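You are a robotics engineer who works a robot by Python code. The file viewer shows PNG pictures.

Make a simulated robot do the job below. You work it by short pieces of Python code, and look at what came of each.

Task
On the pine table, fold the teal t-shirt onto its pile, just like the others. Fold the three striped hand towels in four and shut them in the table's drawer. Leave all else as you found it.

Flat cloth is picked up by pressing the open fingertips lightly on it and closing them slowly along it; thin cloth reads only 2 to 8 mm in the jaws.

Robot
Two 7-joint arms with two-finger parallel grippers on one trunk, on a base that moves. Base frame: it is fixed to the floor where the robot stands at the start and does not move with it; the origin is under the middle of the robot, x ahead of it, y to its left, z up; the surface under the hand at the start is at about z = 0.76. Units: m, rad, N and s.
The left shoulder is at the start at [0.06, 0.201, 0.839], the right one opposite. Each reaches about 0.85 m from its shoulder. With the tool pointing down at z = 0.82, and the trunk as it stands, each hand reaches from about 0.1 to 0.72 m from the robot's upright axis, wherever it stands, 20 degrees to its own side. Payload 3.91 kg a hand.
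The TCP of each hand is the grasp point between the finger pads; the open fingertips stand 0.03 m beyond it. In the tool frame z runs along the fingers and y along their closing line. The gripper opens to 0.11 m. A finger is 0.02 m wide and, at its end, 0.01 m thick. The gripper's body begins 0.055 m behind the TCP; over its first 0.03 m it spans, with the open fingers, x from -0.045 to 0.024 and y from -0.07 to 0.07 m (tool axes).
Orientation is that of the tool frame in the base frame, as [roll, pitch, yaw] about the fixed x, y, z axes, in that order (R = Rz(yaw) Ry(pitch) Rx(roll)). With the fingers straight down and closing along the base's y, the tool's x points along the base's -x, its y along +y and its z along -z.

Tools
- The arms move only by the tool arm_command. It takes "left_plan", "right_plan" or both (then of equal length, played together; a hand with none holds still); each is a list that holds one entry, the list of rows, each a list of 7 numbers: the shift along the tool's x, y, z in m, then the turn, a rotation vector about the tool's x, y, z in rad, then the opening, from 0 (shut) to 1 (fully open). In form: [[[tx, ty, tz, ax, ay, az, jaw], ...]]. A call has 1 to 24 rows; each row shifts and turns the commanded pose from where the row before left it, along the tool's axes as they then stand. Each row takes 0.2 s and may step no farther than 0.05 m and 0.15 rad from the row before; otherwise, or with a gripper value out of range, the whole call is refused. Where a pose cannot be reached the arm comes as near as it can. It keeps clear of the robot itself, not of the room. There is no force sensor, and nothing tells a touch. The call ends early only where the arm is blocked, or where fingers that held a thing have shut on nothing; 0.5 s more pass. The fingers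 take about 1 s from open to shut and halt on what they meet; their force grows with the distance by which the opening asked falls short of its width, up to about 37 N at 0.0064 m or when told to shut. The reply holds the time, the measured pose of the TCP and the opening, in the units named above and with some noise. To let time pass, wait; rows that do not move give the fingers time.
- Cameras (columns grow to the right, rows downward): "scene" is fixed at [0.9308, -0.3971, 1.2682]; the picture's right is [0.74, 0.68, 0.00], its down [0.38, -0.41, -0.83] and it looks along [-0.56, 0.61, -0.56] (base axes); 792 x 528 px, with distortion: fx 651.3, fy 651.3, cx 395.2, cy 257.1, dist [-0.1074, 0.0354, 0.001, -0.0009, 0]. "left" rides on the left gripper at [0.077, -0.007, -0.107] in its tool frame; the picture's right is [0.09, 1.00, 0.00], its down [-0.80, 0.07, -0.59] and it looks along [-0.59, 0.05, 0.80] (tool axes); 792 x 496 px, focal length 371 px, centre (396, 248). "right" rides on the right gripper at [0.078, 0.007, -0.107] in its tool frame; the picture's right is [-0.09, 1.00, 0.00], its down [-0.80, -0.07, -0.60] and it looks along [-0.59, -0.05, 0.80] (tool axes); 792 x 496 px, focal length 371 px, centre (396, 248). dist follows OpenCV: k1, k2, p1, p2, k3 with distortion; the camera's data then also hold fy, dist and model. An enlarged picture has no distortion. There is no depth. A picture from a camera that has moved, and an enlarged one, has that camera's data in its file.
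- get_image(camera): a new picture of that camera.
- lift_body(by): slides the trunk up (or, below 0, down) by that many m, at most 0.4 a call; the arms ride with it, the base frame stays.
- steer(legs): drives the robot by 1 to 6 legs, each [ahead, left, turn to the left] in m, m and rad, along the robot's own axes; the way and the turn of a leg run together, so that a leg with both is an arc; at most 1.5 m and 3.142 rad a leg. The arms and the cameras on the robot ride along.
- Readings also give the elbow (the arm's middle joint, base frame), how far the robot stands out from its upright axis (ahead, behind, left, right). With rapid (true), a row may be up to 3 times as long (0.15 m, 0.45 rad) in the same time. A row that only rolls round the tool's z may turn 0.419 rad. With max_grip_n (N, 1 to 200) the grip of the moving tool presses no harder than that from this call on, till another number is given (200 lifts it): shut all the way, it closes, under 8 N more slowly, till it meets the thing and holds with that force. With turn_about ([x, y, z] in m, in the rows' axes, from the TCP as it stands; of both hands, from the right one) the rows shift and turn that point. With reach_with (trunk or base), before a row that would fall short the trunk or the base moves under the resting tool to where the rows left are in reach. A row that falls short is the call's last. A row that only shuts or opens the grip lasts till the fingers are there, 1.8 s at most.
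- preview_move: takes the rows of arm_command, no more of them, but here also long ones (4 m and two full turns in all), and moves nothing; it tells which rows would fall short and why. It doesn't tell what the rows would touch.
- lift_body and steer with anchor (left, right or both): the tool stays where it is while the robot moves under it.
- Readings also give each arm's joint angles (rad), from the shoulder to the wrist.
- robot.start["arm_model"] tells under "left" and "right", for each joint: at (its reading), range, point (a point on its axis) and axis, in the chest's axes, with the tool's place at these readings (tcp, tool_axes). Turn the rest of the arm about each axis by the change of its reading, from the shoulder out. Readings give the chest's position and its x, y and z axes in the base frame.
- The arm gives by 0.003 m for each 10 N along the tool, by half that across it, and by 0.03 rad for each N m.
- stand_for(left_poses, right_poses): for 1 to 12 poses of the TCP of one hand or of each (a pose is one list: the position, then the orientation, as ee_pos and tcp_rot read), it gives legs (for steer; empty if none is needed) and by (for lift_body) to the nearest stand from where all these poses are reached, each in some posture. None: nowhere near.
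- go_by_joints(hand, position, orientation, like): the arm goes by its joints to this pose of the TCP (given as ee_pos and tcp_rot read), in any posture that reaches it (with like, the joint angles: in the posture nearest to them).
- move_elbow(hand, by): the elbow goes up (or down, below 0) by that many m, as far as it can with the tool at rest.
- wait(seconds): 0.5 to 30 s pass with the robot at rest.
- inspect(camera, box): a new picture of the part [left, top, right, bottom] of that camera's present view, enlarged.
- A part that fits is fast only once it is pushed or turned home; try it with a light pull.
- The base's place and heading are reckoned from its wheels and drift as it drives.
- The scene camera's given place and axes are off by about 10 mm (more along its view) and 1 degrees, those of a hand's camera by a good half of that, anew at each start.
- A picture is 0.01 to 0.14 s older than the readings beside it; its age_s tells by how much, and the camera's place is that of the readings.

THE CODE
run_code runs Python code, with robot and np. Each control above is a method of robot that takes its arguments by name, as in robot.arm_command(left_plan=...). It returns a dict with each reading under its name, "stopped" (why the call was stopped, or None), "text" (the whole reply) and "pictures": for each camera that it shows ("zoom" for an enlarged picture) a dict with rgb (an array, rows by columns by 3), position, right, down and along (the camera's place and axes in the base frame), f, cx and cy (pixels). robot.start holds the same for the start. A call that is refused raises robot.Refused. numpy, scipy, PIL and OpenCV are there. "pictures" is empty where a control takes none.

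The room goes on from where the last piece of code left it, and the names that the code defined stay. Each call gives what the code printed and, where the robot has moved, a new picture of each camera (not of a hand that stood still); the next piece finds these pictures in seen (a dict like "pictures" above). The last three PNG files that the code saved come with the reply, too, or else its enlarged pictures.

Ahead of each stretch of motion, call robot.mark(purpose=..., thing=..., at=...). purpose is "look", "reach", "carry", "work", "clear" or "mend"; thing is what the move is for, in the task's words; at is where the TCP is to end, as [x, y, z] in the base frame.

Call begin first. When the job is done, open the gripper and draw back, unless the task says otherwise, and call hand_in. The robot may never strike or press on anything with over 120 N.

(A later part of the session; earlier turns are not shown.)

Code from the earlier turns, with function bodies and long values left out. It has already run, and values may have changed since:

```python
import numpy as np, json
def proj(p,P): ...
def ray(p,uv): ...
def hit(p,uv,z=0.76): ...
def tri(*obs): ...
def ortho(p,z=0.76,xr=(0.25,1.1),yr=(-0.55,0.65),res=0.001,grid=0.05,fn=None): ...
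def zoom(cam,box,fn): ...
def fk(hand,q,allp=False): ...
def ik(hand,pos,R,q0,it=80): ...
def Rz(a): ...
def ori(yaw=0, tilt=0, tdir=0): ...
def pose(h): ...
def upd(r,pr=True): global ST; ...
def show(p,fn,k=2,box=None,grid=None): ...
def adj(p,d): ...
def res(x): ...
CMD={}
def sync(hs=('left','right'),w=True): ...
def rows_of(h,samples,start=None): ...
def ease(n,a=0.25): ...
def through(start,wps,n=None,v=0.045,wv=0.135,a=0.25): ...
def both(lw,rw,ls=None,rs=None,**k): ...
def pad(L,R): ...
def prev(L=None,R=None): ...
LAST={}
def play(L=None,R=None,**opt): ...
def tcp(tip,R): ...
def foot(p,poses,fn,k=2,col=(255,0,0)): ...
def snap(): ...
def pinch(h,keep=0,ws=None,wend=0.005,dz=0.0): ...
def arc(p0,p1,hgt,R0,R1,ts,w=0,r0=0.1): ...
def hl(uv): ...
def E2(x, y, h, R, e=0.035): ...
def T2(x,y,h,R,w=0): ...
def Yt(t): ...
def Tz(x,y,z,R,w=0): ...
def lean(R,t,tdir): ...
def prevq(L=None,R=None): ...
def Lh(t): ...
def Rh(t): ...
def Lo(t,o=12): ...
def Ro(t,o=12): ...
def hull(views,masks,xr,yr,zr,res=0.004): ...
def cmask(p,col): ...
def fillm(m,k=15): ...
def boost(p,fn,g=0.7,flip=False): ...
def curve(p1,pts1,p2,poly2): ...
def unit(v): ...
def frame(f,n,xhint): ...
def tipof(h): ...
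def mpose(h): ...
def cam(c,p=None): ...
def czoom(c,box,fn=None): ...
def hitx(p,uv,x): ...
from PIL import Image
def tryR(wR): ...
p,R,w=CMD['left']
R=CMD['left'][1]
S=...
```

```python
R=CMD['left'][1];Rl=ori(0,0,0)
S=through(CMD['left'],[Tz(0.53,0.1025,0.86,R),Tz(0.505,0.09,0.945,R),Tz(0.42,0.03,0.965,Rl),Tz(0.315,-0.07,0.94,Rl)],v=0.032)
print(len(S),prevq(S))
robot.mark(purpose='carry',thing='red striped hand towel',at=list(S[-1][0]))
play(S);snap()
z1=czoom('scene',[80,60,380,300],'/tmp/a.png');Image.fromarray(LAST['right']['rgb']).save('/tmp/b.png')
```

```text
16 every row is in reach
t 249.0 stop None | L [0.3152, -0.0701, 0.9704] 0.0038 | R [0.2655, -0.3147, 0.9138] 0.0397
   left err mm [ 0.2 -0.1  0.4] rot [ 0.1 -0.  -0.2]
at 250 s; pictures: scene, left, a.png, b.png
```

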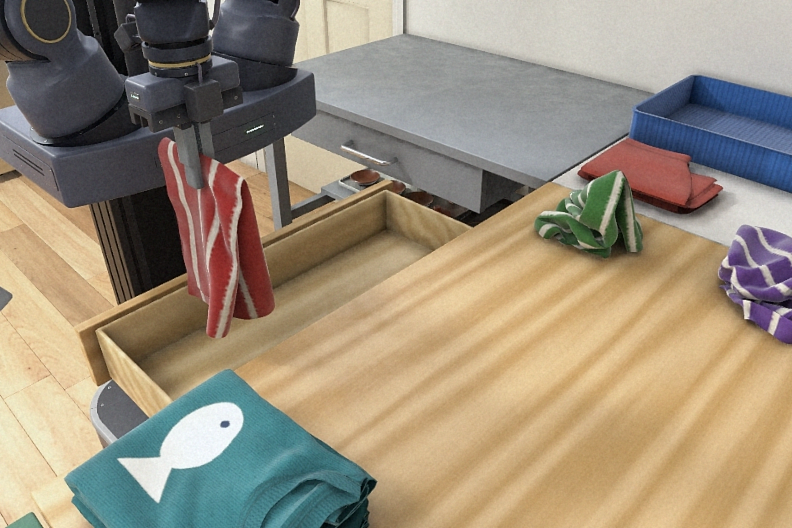

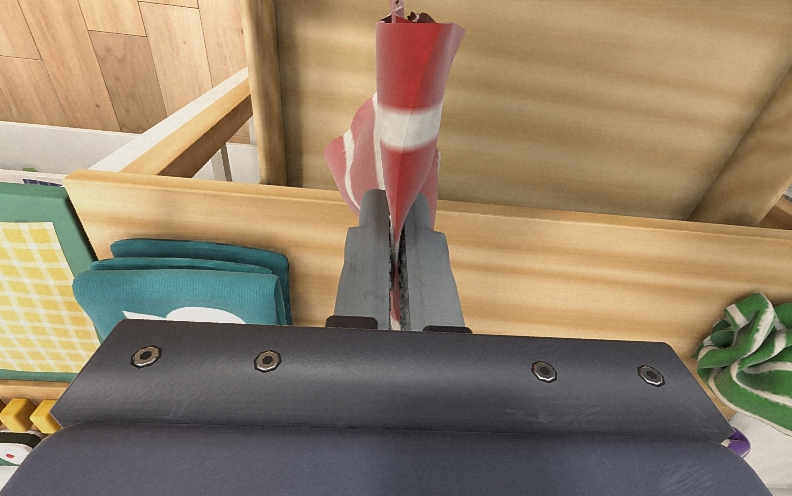

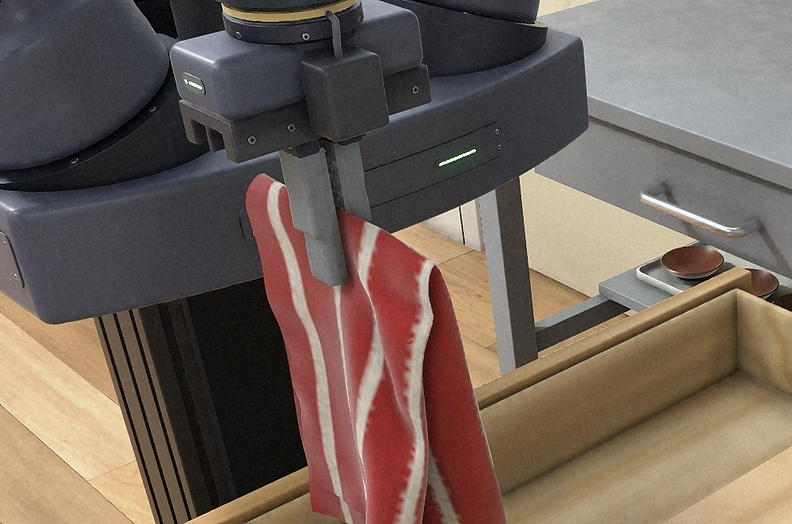

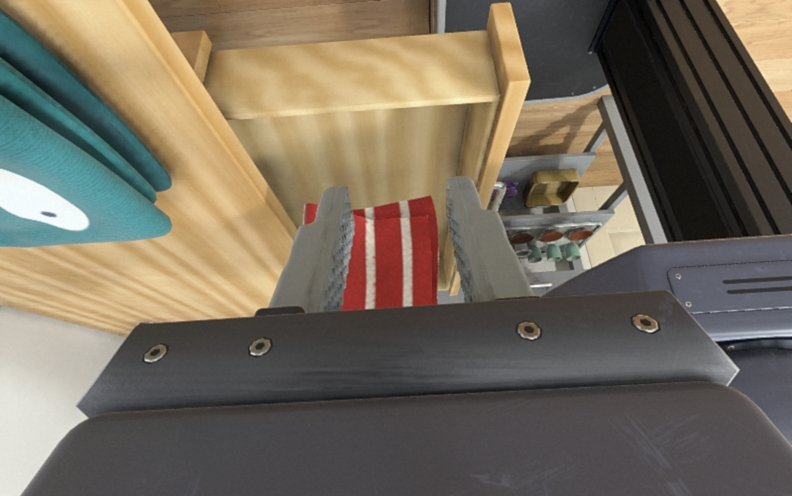

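```python
z1=czoom('scene',[100,120,340,350],'/tmp/a.png');z2=czoom('right',[270,170,480,320],'/tmp/b.png');print(z1['rgb'].shape,z2['rgb'].shape)
```

```text
(524, 792, 3) (496, 792, 3)
at 251 s; pictures: a.png, b.png
```

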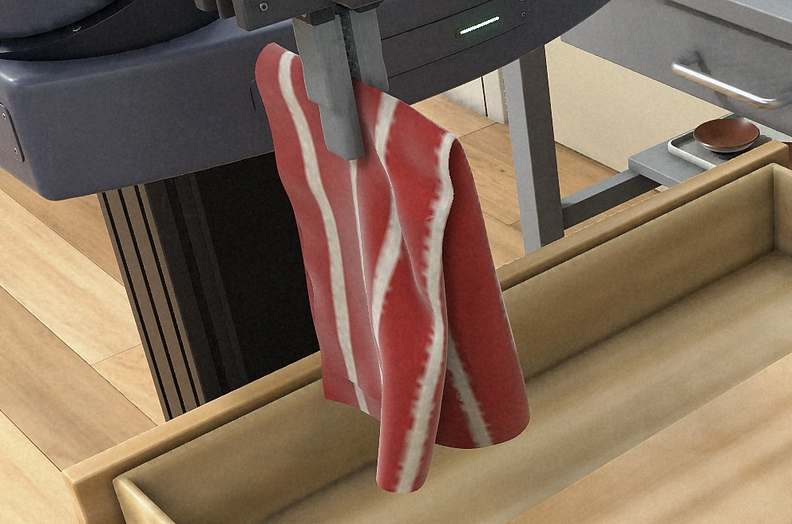

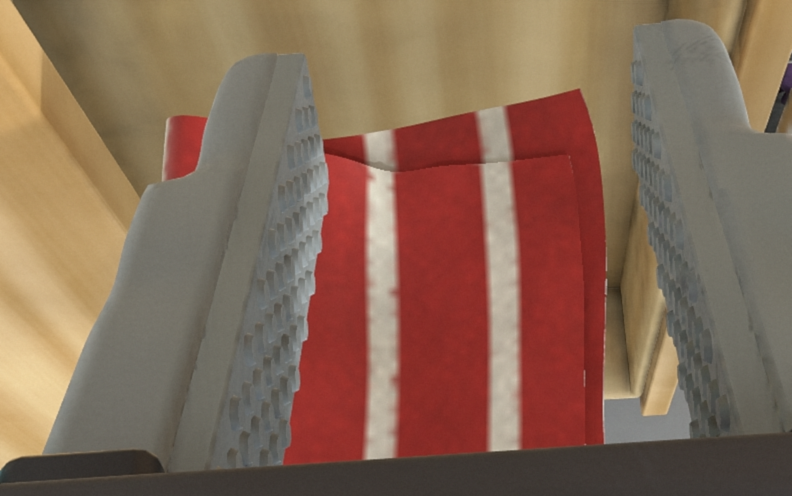

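```python
print('inner near corner',tri((z1,(324,399)),(z2,(581,89))))
print('outer near corner',tri((z1,(322,371)),(z2,(570,155))))
print('fold bottom',tri((z1,(402,492)),(z2,(168,120))))
Lp=LAST['left']
print('table edge',np.round(hit(Lp,(130,176),0.756),3),np.round(hit(Lp,(700,226),0.756),3))
print('right wall top in', np.round(hit(Lp,(275,100),0.722),3),'floor',np.round(hit(Lp,(297,180),0.643),3))
Rp_=LAST['right']
print('front wall floor',np.round(hit(Rp_,(466,125),0.643),3),np.round(hit(Rp_,(444,258),0.643),3),'front box top',np.round(hit(Rp_,(487,100),0.722),3),'near wall top', np.round(hit(Rp_,(300,113),0.722),3), 'table edge',np.round(hit(Rp_,(262,170),0.756),3))
```

```text
inner near corner (array([ 0.2409, -0.082 ,  0.7542]), [0.0003, 0.0003])
outer near corner (array([ 0.2466, -0.0818,  0.778 ]), [0.0008, 0.0008])
fold bottom (array([ 0.3703, -0.1107,  0.7724]), [0.0005, 0.0005])
table edge [ 0.403 -0.303  0.756] [0.418 0.256 0.756]
right wall top in [ 0.335 -0.174  0.722] floor [ 0.453 -0.178  0.643]
front wall floor [ 0.188 -0.064  0.643] [0.198 0.381 0.643] front box top [ 0.19  -0.183  0.722] near wall top [ 0.356 -0.188  0.722] table edge [ 0.4   -0.156  0.756]
at 251 s; pictures: none, as the robot has not moved
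```

```python
def RL(t):return ori(0,t,-90)
xd=0.308
W=[Tz(xd,-0.105,0.875,RL(8)),Tz(xd,-0.105,0.832,RL(14)),Tz(xd,-0.062,0.803,RL(25)),Tz(xd,-0.018,0.758,RL(36)),Tz(xd,0.018,0.705,RL(45)),Tz(xd,0.032,0.672,RL(48))]
S=through(CMD['left'],W,v=0.026,wv=0.1)
print(len(S),prevq(S))
def body(s):
    p,R,w=s
    P=np.array([p+R@np.array([x,y,z]) for x in(-0.045,0.024) for y in(-0.07,0.07) for z in(-0.055,-0.085)]+[p+R@np.array([0.077+a,b,-0.107+c]) for a in(-.025,.025) for b in(-.025,.025) for c in(-.025,.025)])
    return P
P=body(S[-1]);print(np.round(P[:8].min(0),3),np.round(P[:8].max(0),3),np.round(P[8:].min(0),3))
```

```text
16 every row is in reach
[0.284 0.048 0.677] [0.353 0.164 0.801] [0.206 0.099 0.728]
at 251 s; pictures: scene
```

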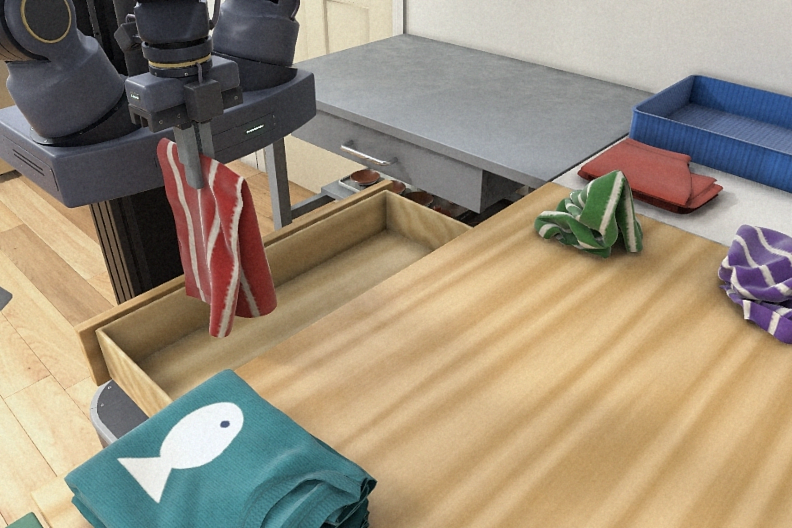

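```python
k=[i for i,s in enumerate(S) if (s[0]+0.03*s[1][:,2])[2]<0.775][0]+1
robot.mark(purpose='carry',thing='red striped hand towel',at=list(S[-1][0]))
play(S[:k]);snap();print(tipof('left'))
z1=czoom('scene',[100,220,340,420],'/tmp/a.png');Image.fromarray(LAST['right']['rgb']).save('/tmp/b.png')
```

```text
t 253.1 stop None | L [0.3085, -0.0119, 0.7952] 0.0038 | R [0.2654, -0.3146, 0.9139] 0.0397
   left err mm [ 0.5 -0.2  0.1] rot [-0.1  0.2 -0.1]
[ 0.308  -0.0281  0.77  ]
at 254 s; pictures: scene, left, a.png, b.png
```

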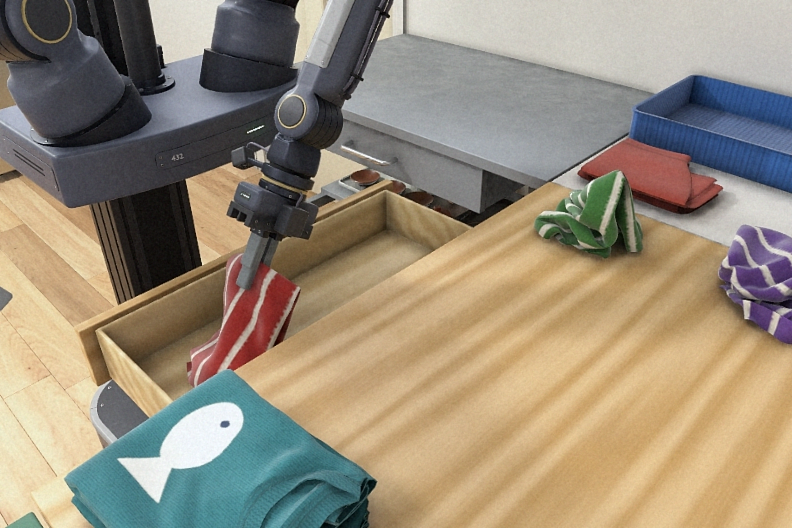

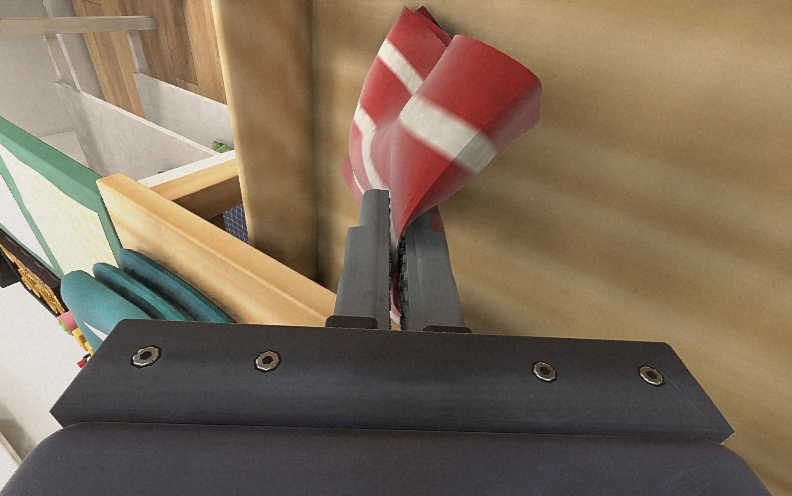

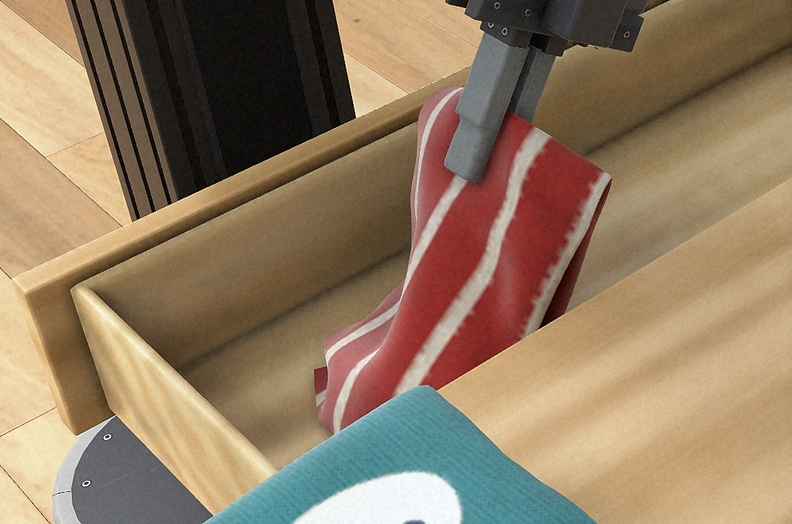

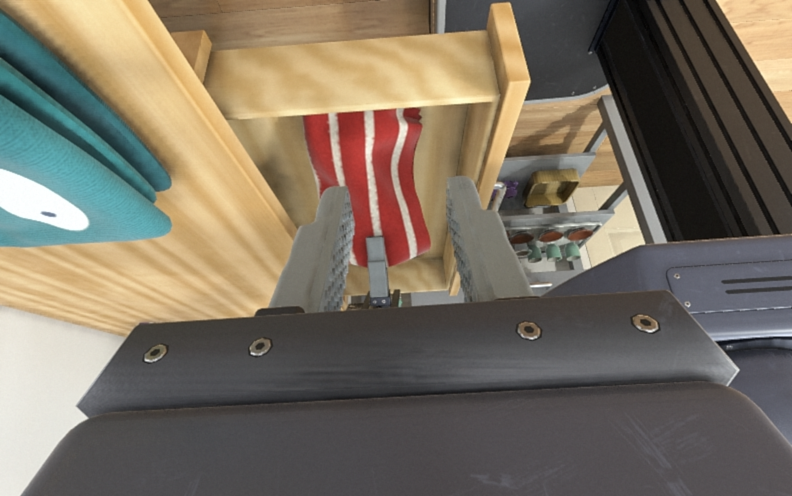

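```python
Lp=LAST['left']
print(np.round(hit(Lp,(407,7),0.647),3),np.round(hit(Lp,(424,6),0.647),3),np.round(hit(Lp,(342,165),0.655),3),np.round(hit(z1,(314,369),0.647),3))
z2=czoom('left',[300,0,580,250],'/tmp/a.png')
```

```text
[ 0.245 -0.104  0.647] [ 0.243 -0.092  0.647] [ 0.361 -0.149  0.655] [ 0.24  -0.103  0.647]
at 254 s; pictures: a.png
```

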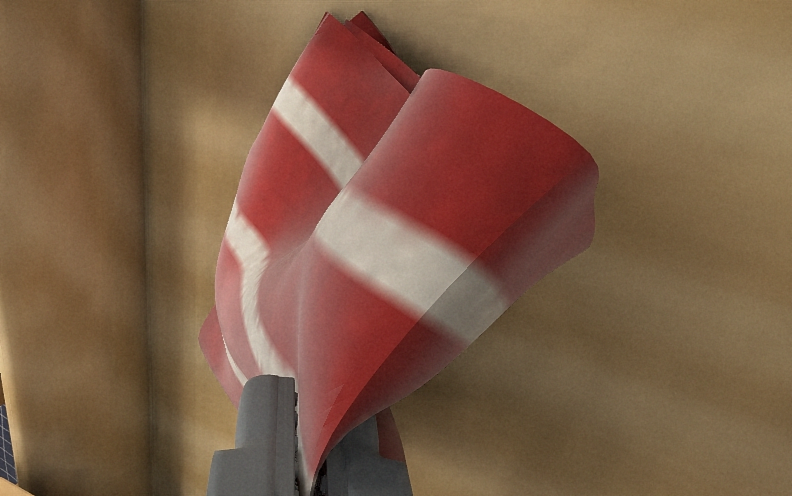

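```python
W=[Tz(xd,0.015,0.745,RL(39)),Tz(xd,0.052,0.705,RL(45)),Tz(xd,0.068,0.672,RL(48))]
S=through(CMD['left'],W,v=0.026,wv=0.1);print(len(S),prevq(S))
robot.mark(purpose='carry',thing='red striped hand towel',at=list(S[-1][0]))
play(S);snap()
z1=czoom('scene',[100,220,340,420],'/tmp/a.png');Image.fromarray(LAST['right']['rgb']).save('/tmp/b.png')
```

```text
7 every row is in reach
t 256.0 stop None | L [0.3083, 0.0902, 0.6915] 0.0038 | R [0.2654, -0.3145, 0.9139] 0.0397
   left err mm [ 0.3 -0.1 -0.6] rot [-0.1  0.  -0.2]
at 256 s; pictures: scene, left, a.png, b.png
```

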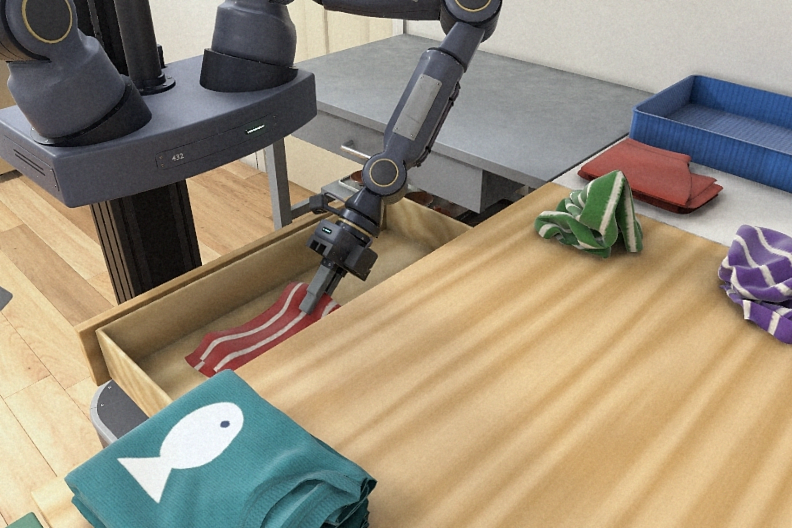

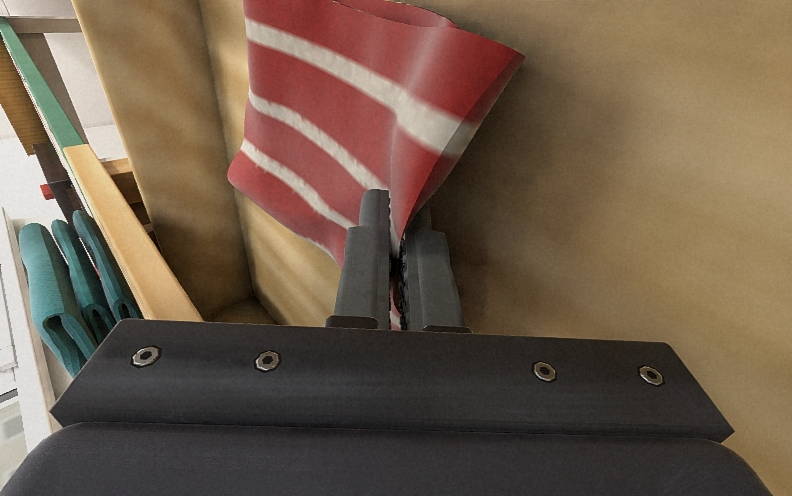

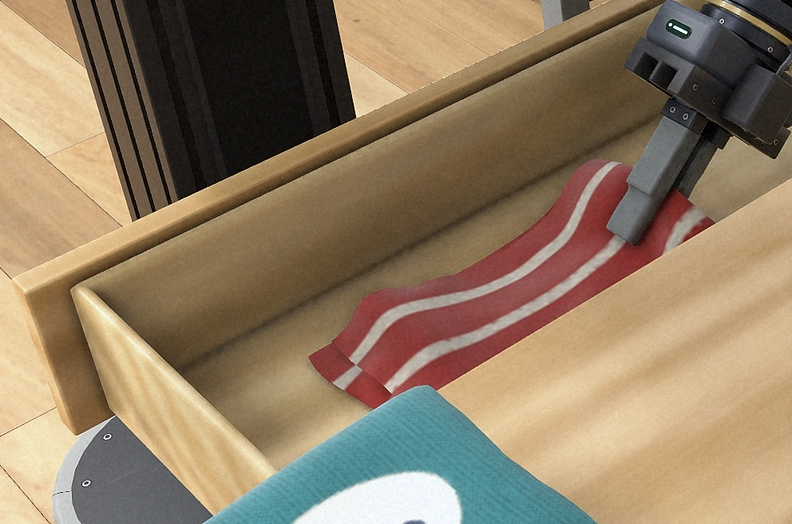

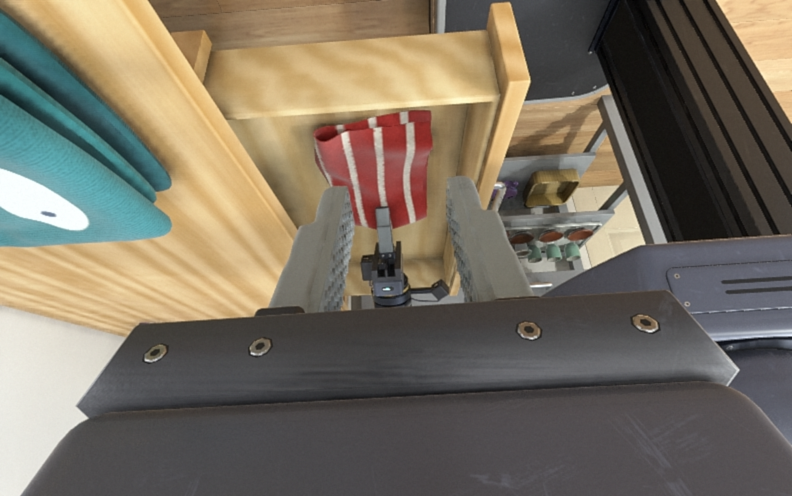

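```python
z2=czoom('right',[290,90,460,197],'/tmp/a.png');z1=czoom('scene',[170,300,290,380],'/tmp/b.png');z3=czoom('left',[200,0,540,213],'/tmp/c.png')
```

```text
at 256 s; pictures: a.png, b.png, c.png
```

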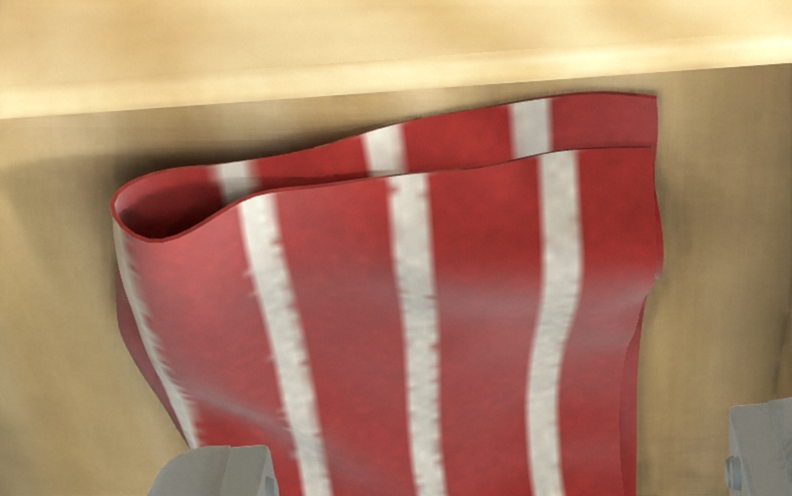

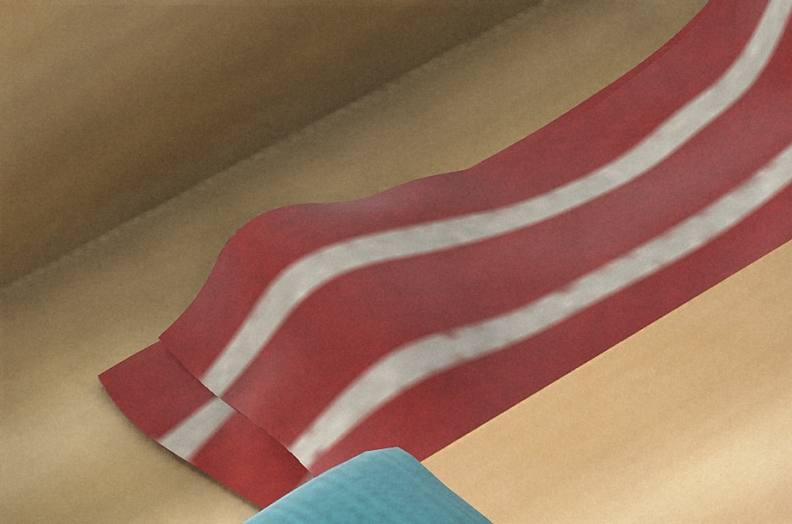

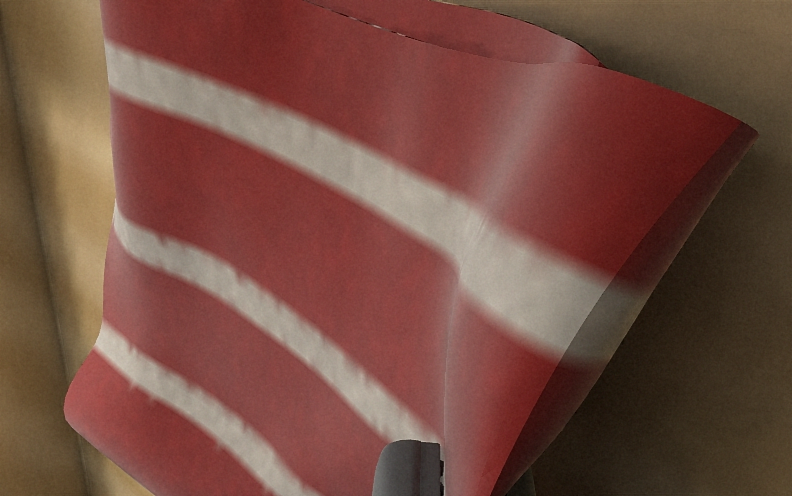

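```python
WL=[Tz(xd,0.035,0.75,RL(34)),Tz(xd,-0.04,0.85,RL(16)),Tz(xd,-0.11,0.92,RL(4)),Tz(xd,-0.17,0.935,RL(0)),Tz(xd,-0.232,0.915,RL(0))]
SL=through(CMD['left'],WL,v=0.036)
SR=through(CMD['right'],[Tz(0.29,-0.43,0.90,ori(90,35,90),0.06)],n=len(SL)-4)
print(len(SL),prevq(SL,SR))
robot.mark(purpose='mend',thing='red striped hand towel',at=list(SL[-1][0]))
play(SL,SR);snap()
```

```text
15 every row is in reach
t 259.4 stop None | L [0.3084, -0.2323, 0.9453] 0.0038 | R [0.2898, -0.447, 0.9247] 0.0607
   left err mm [ 0.4 -0.3  0.3] rot [0.1 0.1 0.2]
   right err mm [-0.2  0.2  0.1] rot [0. 0. 0.]
at 260 s; pictures: scene, right, left
```

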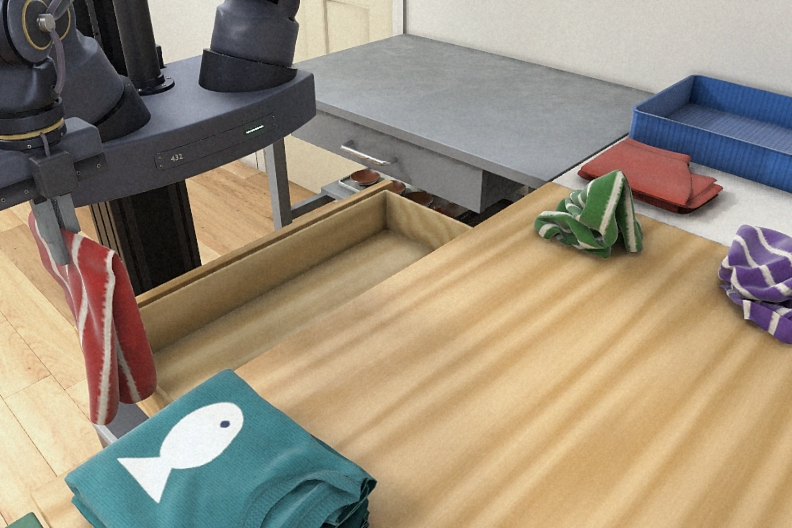

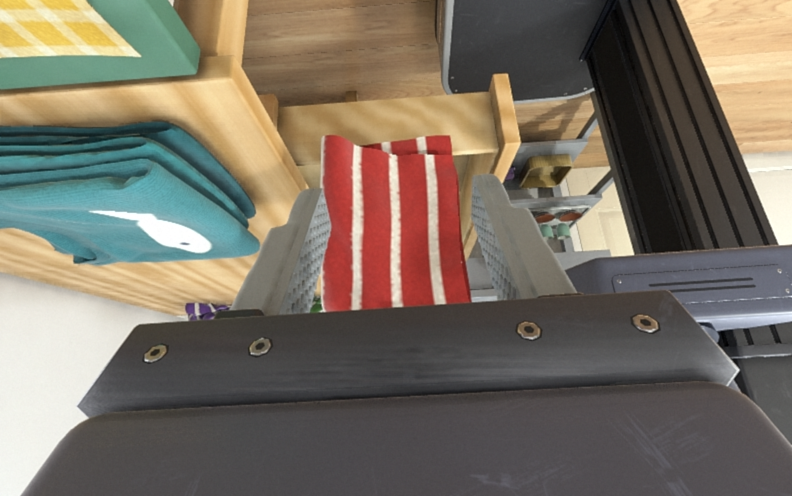

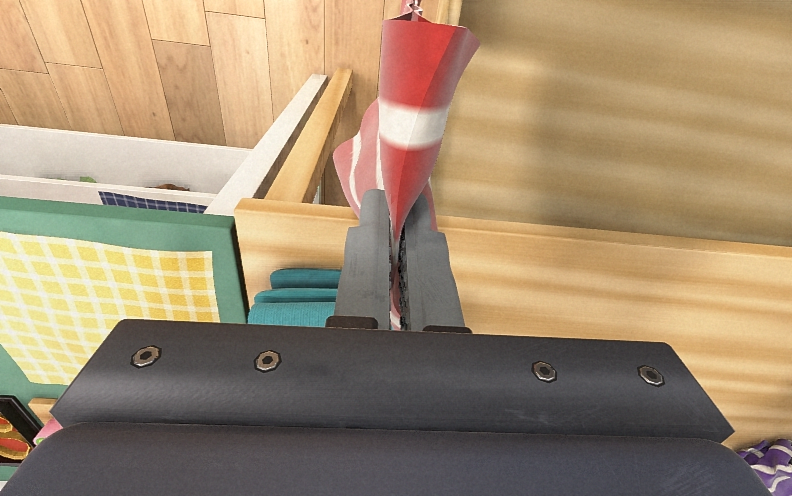

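```python
z1=czoom('scene',[20,280,230,440],'/tmp/a.png');z3=czoom('left',[300,0,500,240],'/tmp/c.png');z2=czoom('right',[300,100,520,237],'/tmp/b.png')
```

```text
at 262 s; pictures: a.png, c.png, b.png
```

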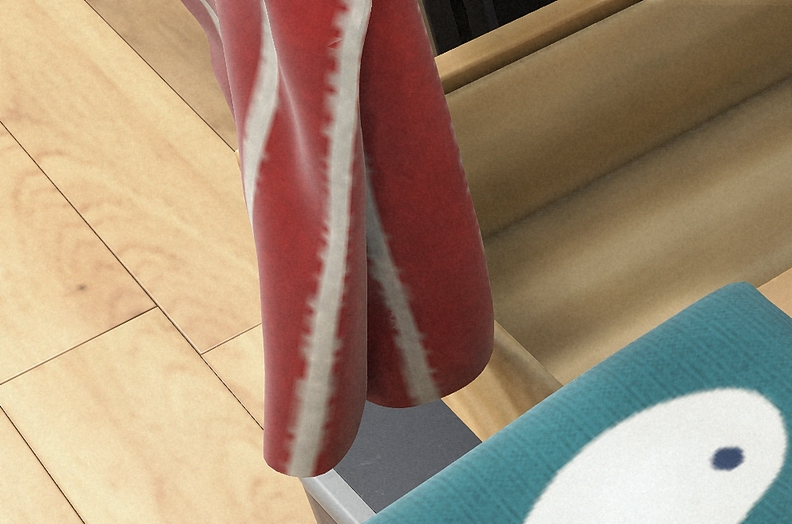

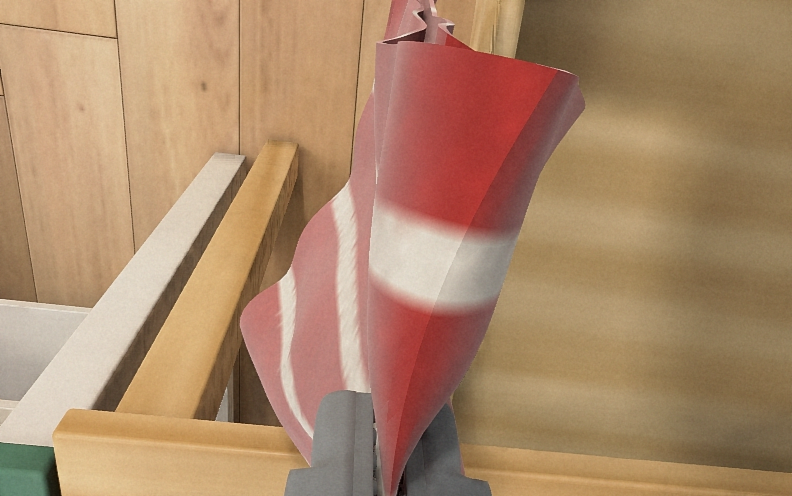

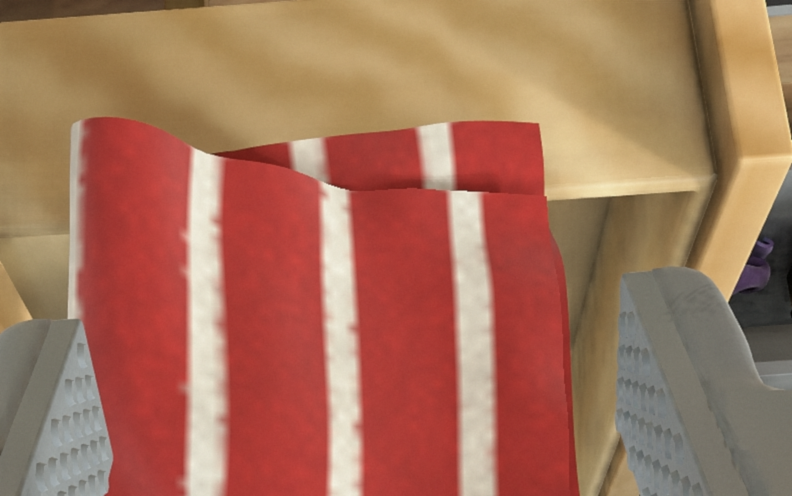

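```python
print(np.round(hitx(z1,(492,360),0.355),3),np.round(hitx(z1,(420,406),0.37),3),np.round(hitx(z1,(305,476),0.37),3))
W=[Tz(xd,-0.252,0.885,RL(0)),Tz(xd,-0.245,0.845,RL(3)),Tz(xd,-0.19,0.822,RL(15)),Tz(xd,-0.12,0.785,RL(30)),Tz(xd,-0.06,0.735,RL(42)),Tz(xd,-0.012,0.692,RL(47)),Tz(xd,0.028,0.672,RL(48))]
S=through(CMD['left'],W,v=0.028,wv=0.1);print(len(S),prevq(S))
for s in S:
    P=body(s);print(np.round(s[0]+0.03*s[1][:,2],3),np.round(P[:8][np.argmin(P[:8,2])],3))
```

```text
[ 0.355 -0.202  0.737] [ 0.37  -0.234  0.749] [ 0.37  -0.276  0.747]
18 every row is in reach
[ 0.308 -0.241  0.907] [ 0.353 -0.311  0.992]
[ 0.308 -0.25   0.894] [ 0.353 -0.32   0.979]
[ 0.308 -0.251  0.872] [ 0.353 -0.18   0.956]
[ 0.308 -0.245  0.846] [ 0.353 -0.171  0.927]
[ 0.308 -0.229  0.834] [ 0.353 -0.148  0.909]
[ 0.308 -0.201  0.826] [ 0.353 -0.114  0.893]
[ 0.308 -0.177  0.816] [ 0.353 -0.084  0.876]
[ 0.308 -0.154  0.805] [ 0.353 -0.057  0.857]
[ 0.308 -0.132  0.793] [ 0.353 -0.031  0.836]
[ 0.308 -0.111  0.779] [ 0.353 -0.007  0.815]
[ 0.308 -0.092  0.763] [0.353 0.015 0.791]
[ 0.308 -0.072  0.746] [0.353 0.036 0.767]
[ 0.308 -0.053  0.729] [0.284 0.056 0.744]
[ 0.308 -0.034  0.71 ] [0.353 0.076 0.721]
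[ 0.308 -0.014  0.693] [0.353 0.096 0.7  ]
[0.308 0.004 0.682] [0.353 0.114 0.688]
[0.308 0.019 0.676] [0.353 0.129 0.681]
[0.308 0.028 0.672] [0.353 0.138 0.677]
at 262 s; pictures: scene
```

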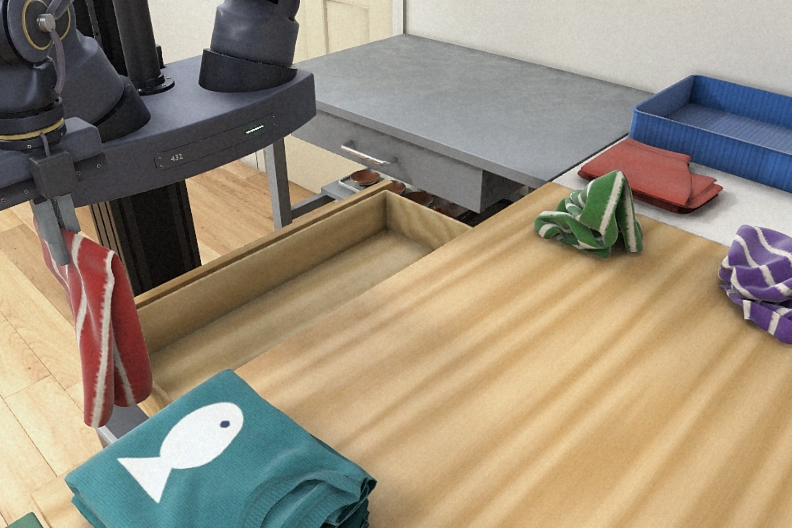

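```python
robot.mark(purpose='carry',thing='red striped hand towel',at=list(S[-1][0]))
play(S);snap()
z1=czoom('scene',[100,260,340,420],'/tmp/a.png');Image.fromarray(LAST['right']['rgb']).save('/tmp/b.png')
```

```text
t 266.1 stop None | L [0.3084, 0.0492, 0.6922] 0.0038 | R [0.2897, -0.4471, 0.9246] 0.0607
   left err mm [ 0.4 -1.1  0.1] rot [ 0.3 -0.1 -0.1]
at 266 s; pictures: scene, left, a.png, b.png
```

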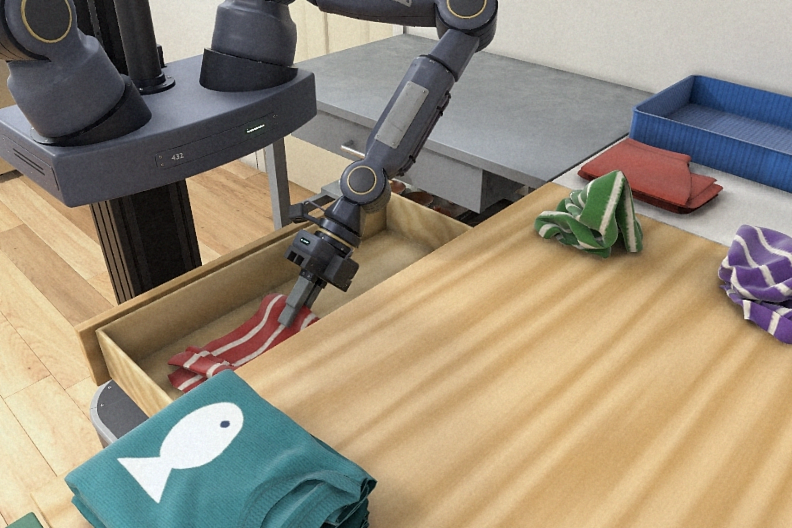

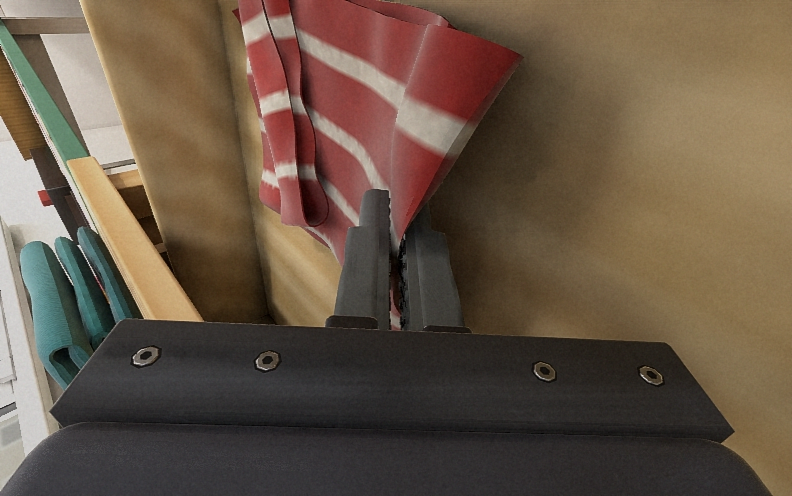

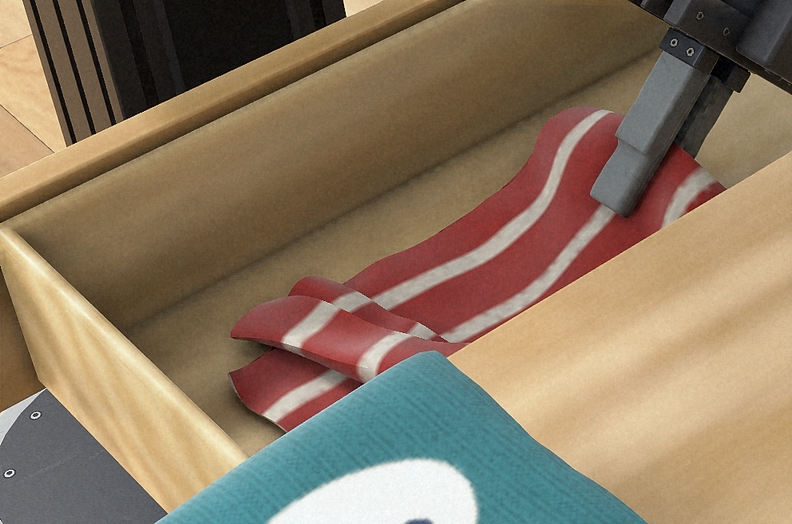

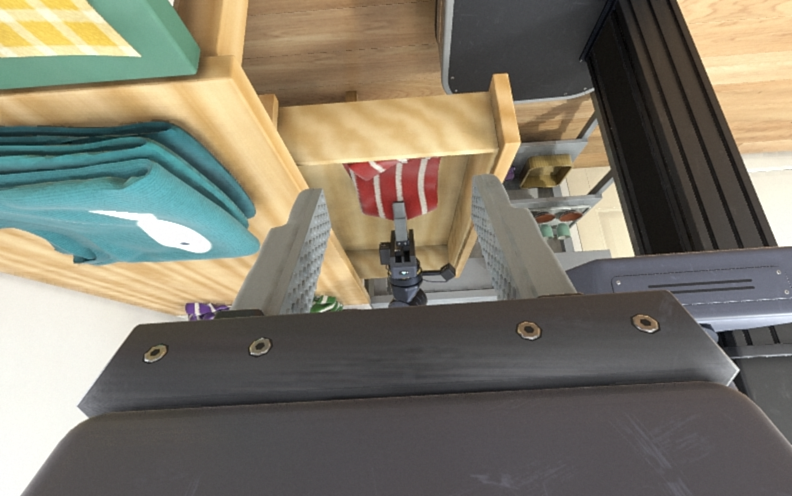

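```python
W=[Tz(xd,-0.005,0.735,RL(36)),Tz(xd,-0.045,0.782,RL(22)),Tz(xd,-0.075,0.806,RL(12))]
S=through(CMD['left'],W,v=0.03,wv=0.11);print(len(S),prevq(S))
robot.mark(purpose='mend',thing='red striped hand towel',at=list(S[-1][0]))
play(S);snap()
z1=czoom('scene',[100,240,340,420],'/tmp/a.png');z2=czoom('right',[300,120,520,257],'/tmp/b.png')
```

```text
8 every row is in reach
t 268.1 stop None | L [0.3085, -0.0691, 0.8358] 0.0038 | R [0.29, -0.4468, 0.9247] 0.0607
   left err mm [ 0.5 -0.3  0.5] rot [ 0.1  0.1 -0. ]
at 268 s; pictures: scene, left, a.png, b.png
```

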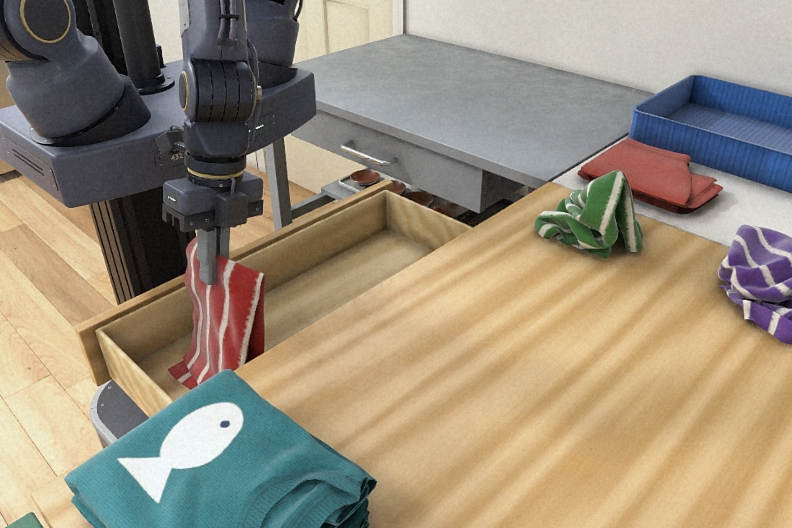

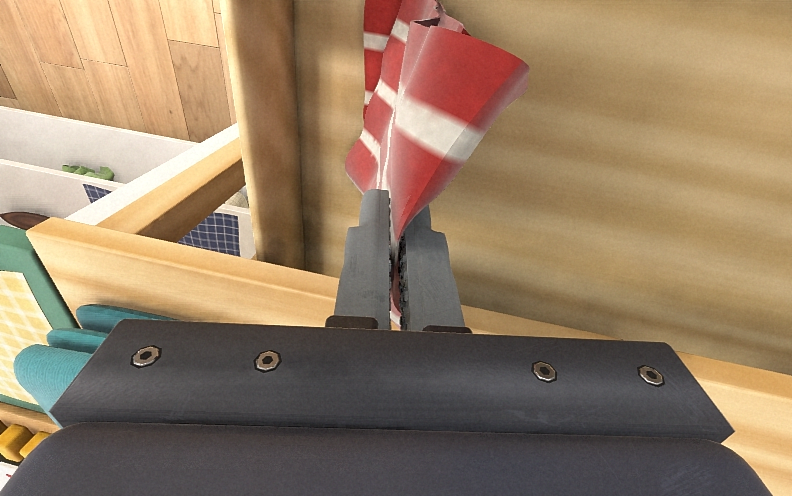

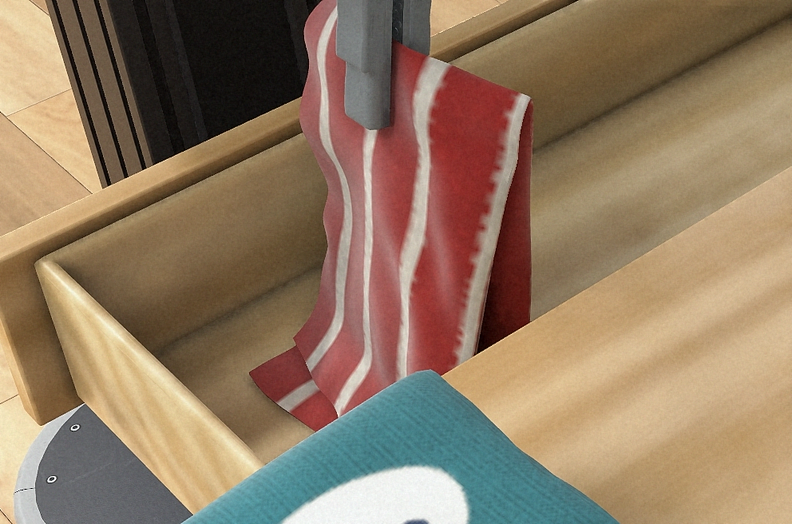

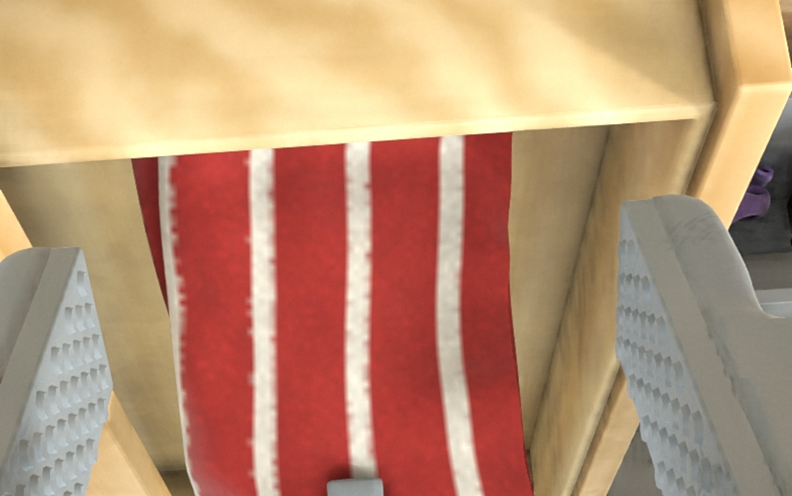

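```python
print(np.round(hit(z1,(249,372),0.647),3))
W=[Tz(xd,-0.03,0.776,RL(25)),Tz(xd,0.015,0.725,RL(39)),Tz(xd,0.04,0.685,RL(46)),Tz(xd,0.045,0.671,RL(48))]
S=through(CMD['left'],W,v=0.026,wv=0.1);print(len(S),prevq(S))
robot.mark(purpose='carry',thing='red striped hand towel',at=list(S[-1][0]))
play(S);snap()
z1=czoom('scene',[130,280,340,420],'/tmp/a.png');z2=czoom('right',[300,120,520,257],'/tmp/b.png')
```

```text
[ 0.232 -0.13   0.647]
9 every row is in reach
t 270.6 stop None | L [0.3078, 0.0665, 0.6907] 0.0038 | R [0.2897, -0.447, 0.9247] 0.0607
   left err mm [-0.2 -0.8 -0.4] rot [-0.2 -0.   0. ]
at 271 s; pictures: scene, left, a.png, b.png
```

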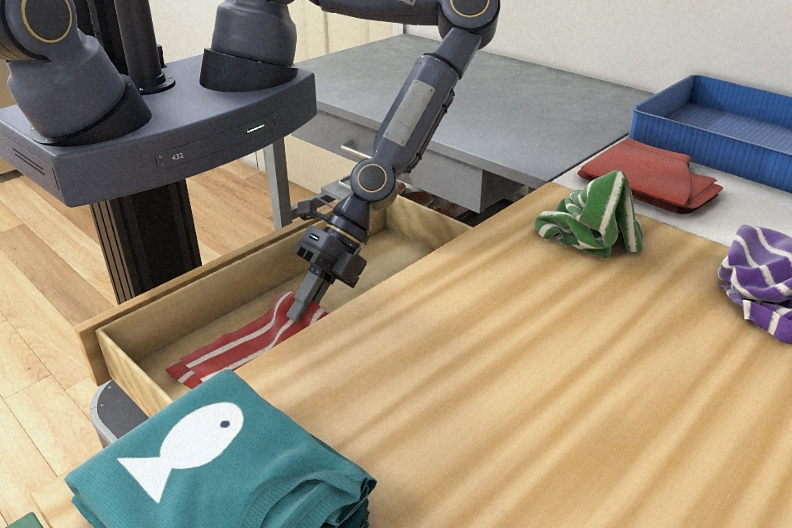

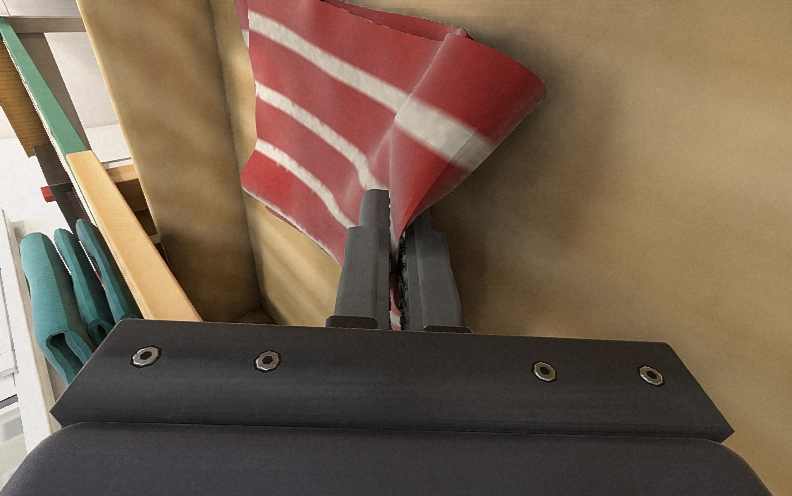

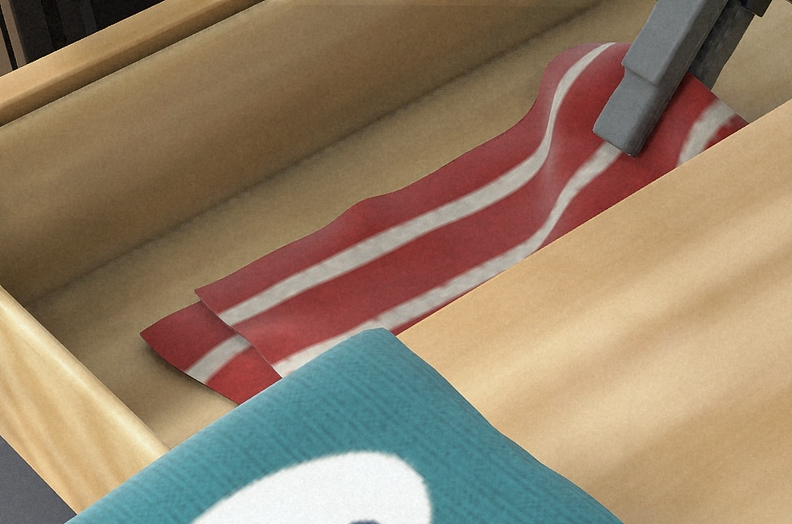

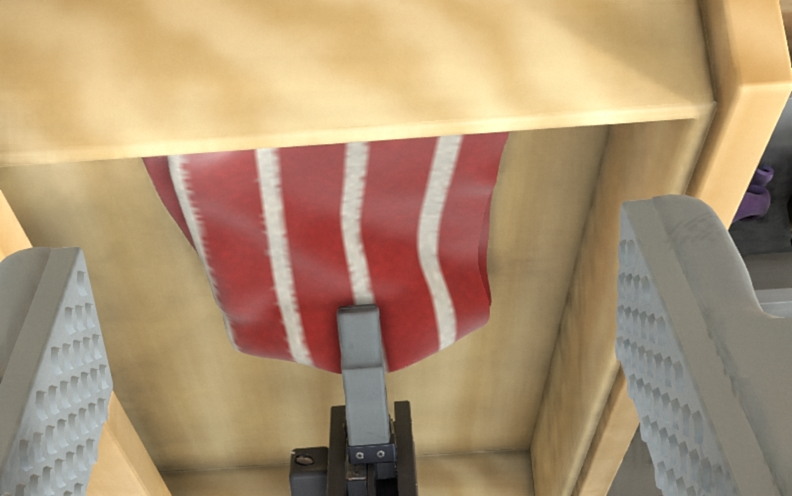

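```python
zg=czoom('scene',[520,160,660,265],'/tmp/a.png');zp=czoom('scene',[660,215,792,355],'/tmp/b.png')
```

```text
at 271 s; pictures: a.png, b.png
```

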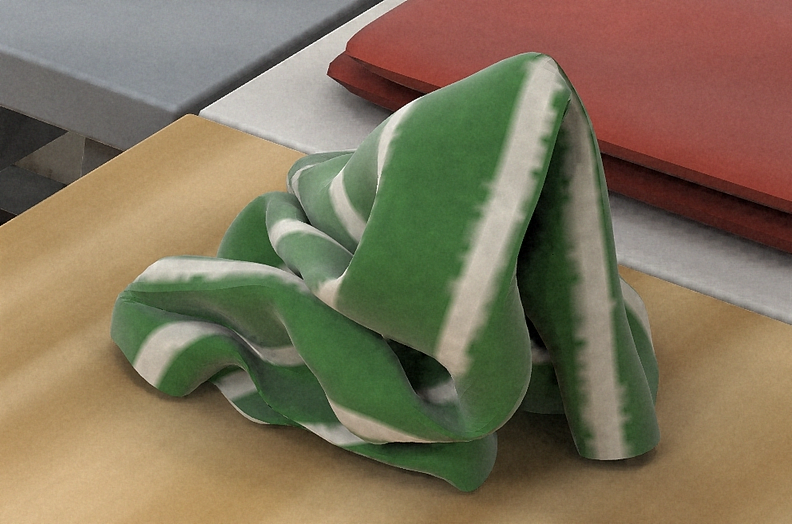

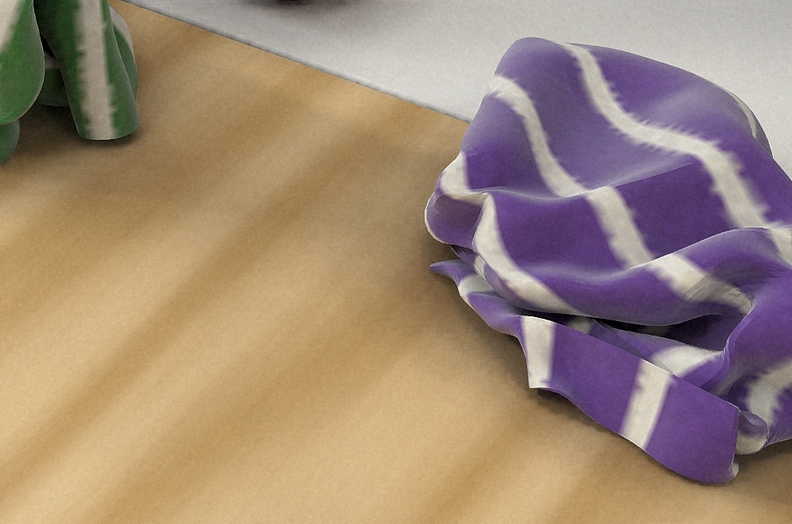

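```python
R48=RL(48)
S=[Tz(xd,0.051,0.671,R48,0),Tz(xd,0.052,0.672,R48,0.018),Tz(xd,0.054,0.674,R48,0.024)]
S+=through(S[-1],[Tz(xd,0.085,0.685,R48,0.026),Tz(xd,0.115,0.71,RL(45),0.035),Tz(0.32,0.16,0.80,RL(32),0.07)],v=0.03)
print(len(S),prevq(S))
robot.mark(purpose='clear',thing='red striped hand towel',at=list(S[-1][0]))
play(S);snap()
z1=czoom('scene',[130,260,370,420],'/tmp/a.png');z2=czoom('right',[300,120,520,257],'/tmp/b.png')
```

```text
10 every row is in reach
t 273.6 stop None | L [0.32, 0.1751, 0.8249] 0.07 | R [0.2897, -0.447, 0.9247] 0.0607
   left err mm [ 0.  -0.8 -0.5] rot [-0.  -0.1 -0. ]
at 274 s; pictures: scene, left, a.png, b.png
```

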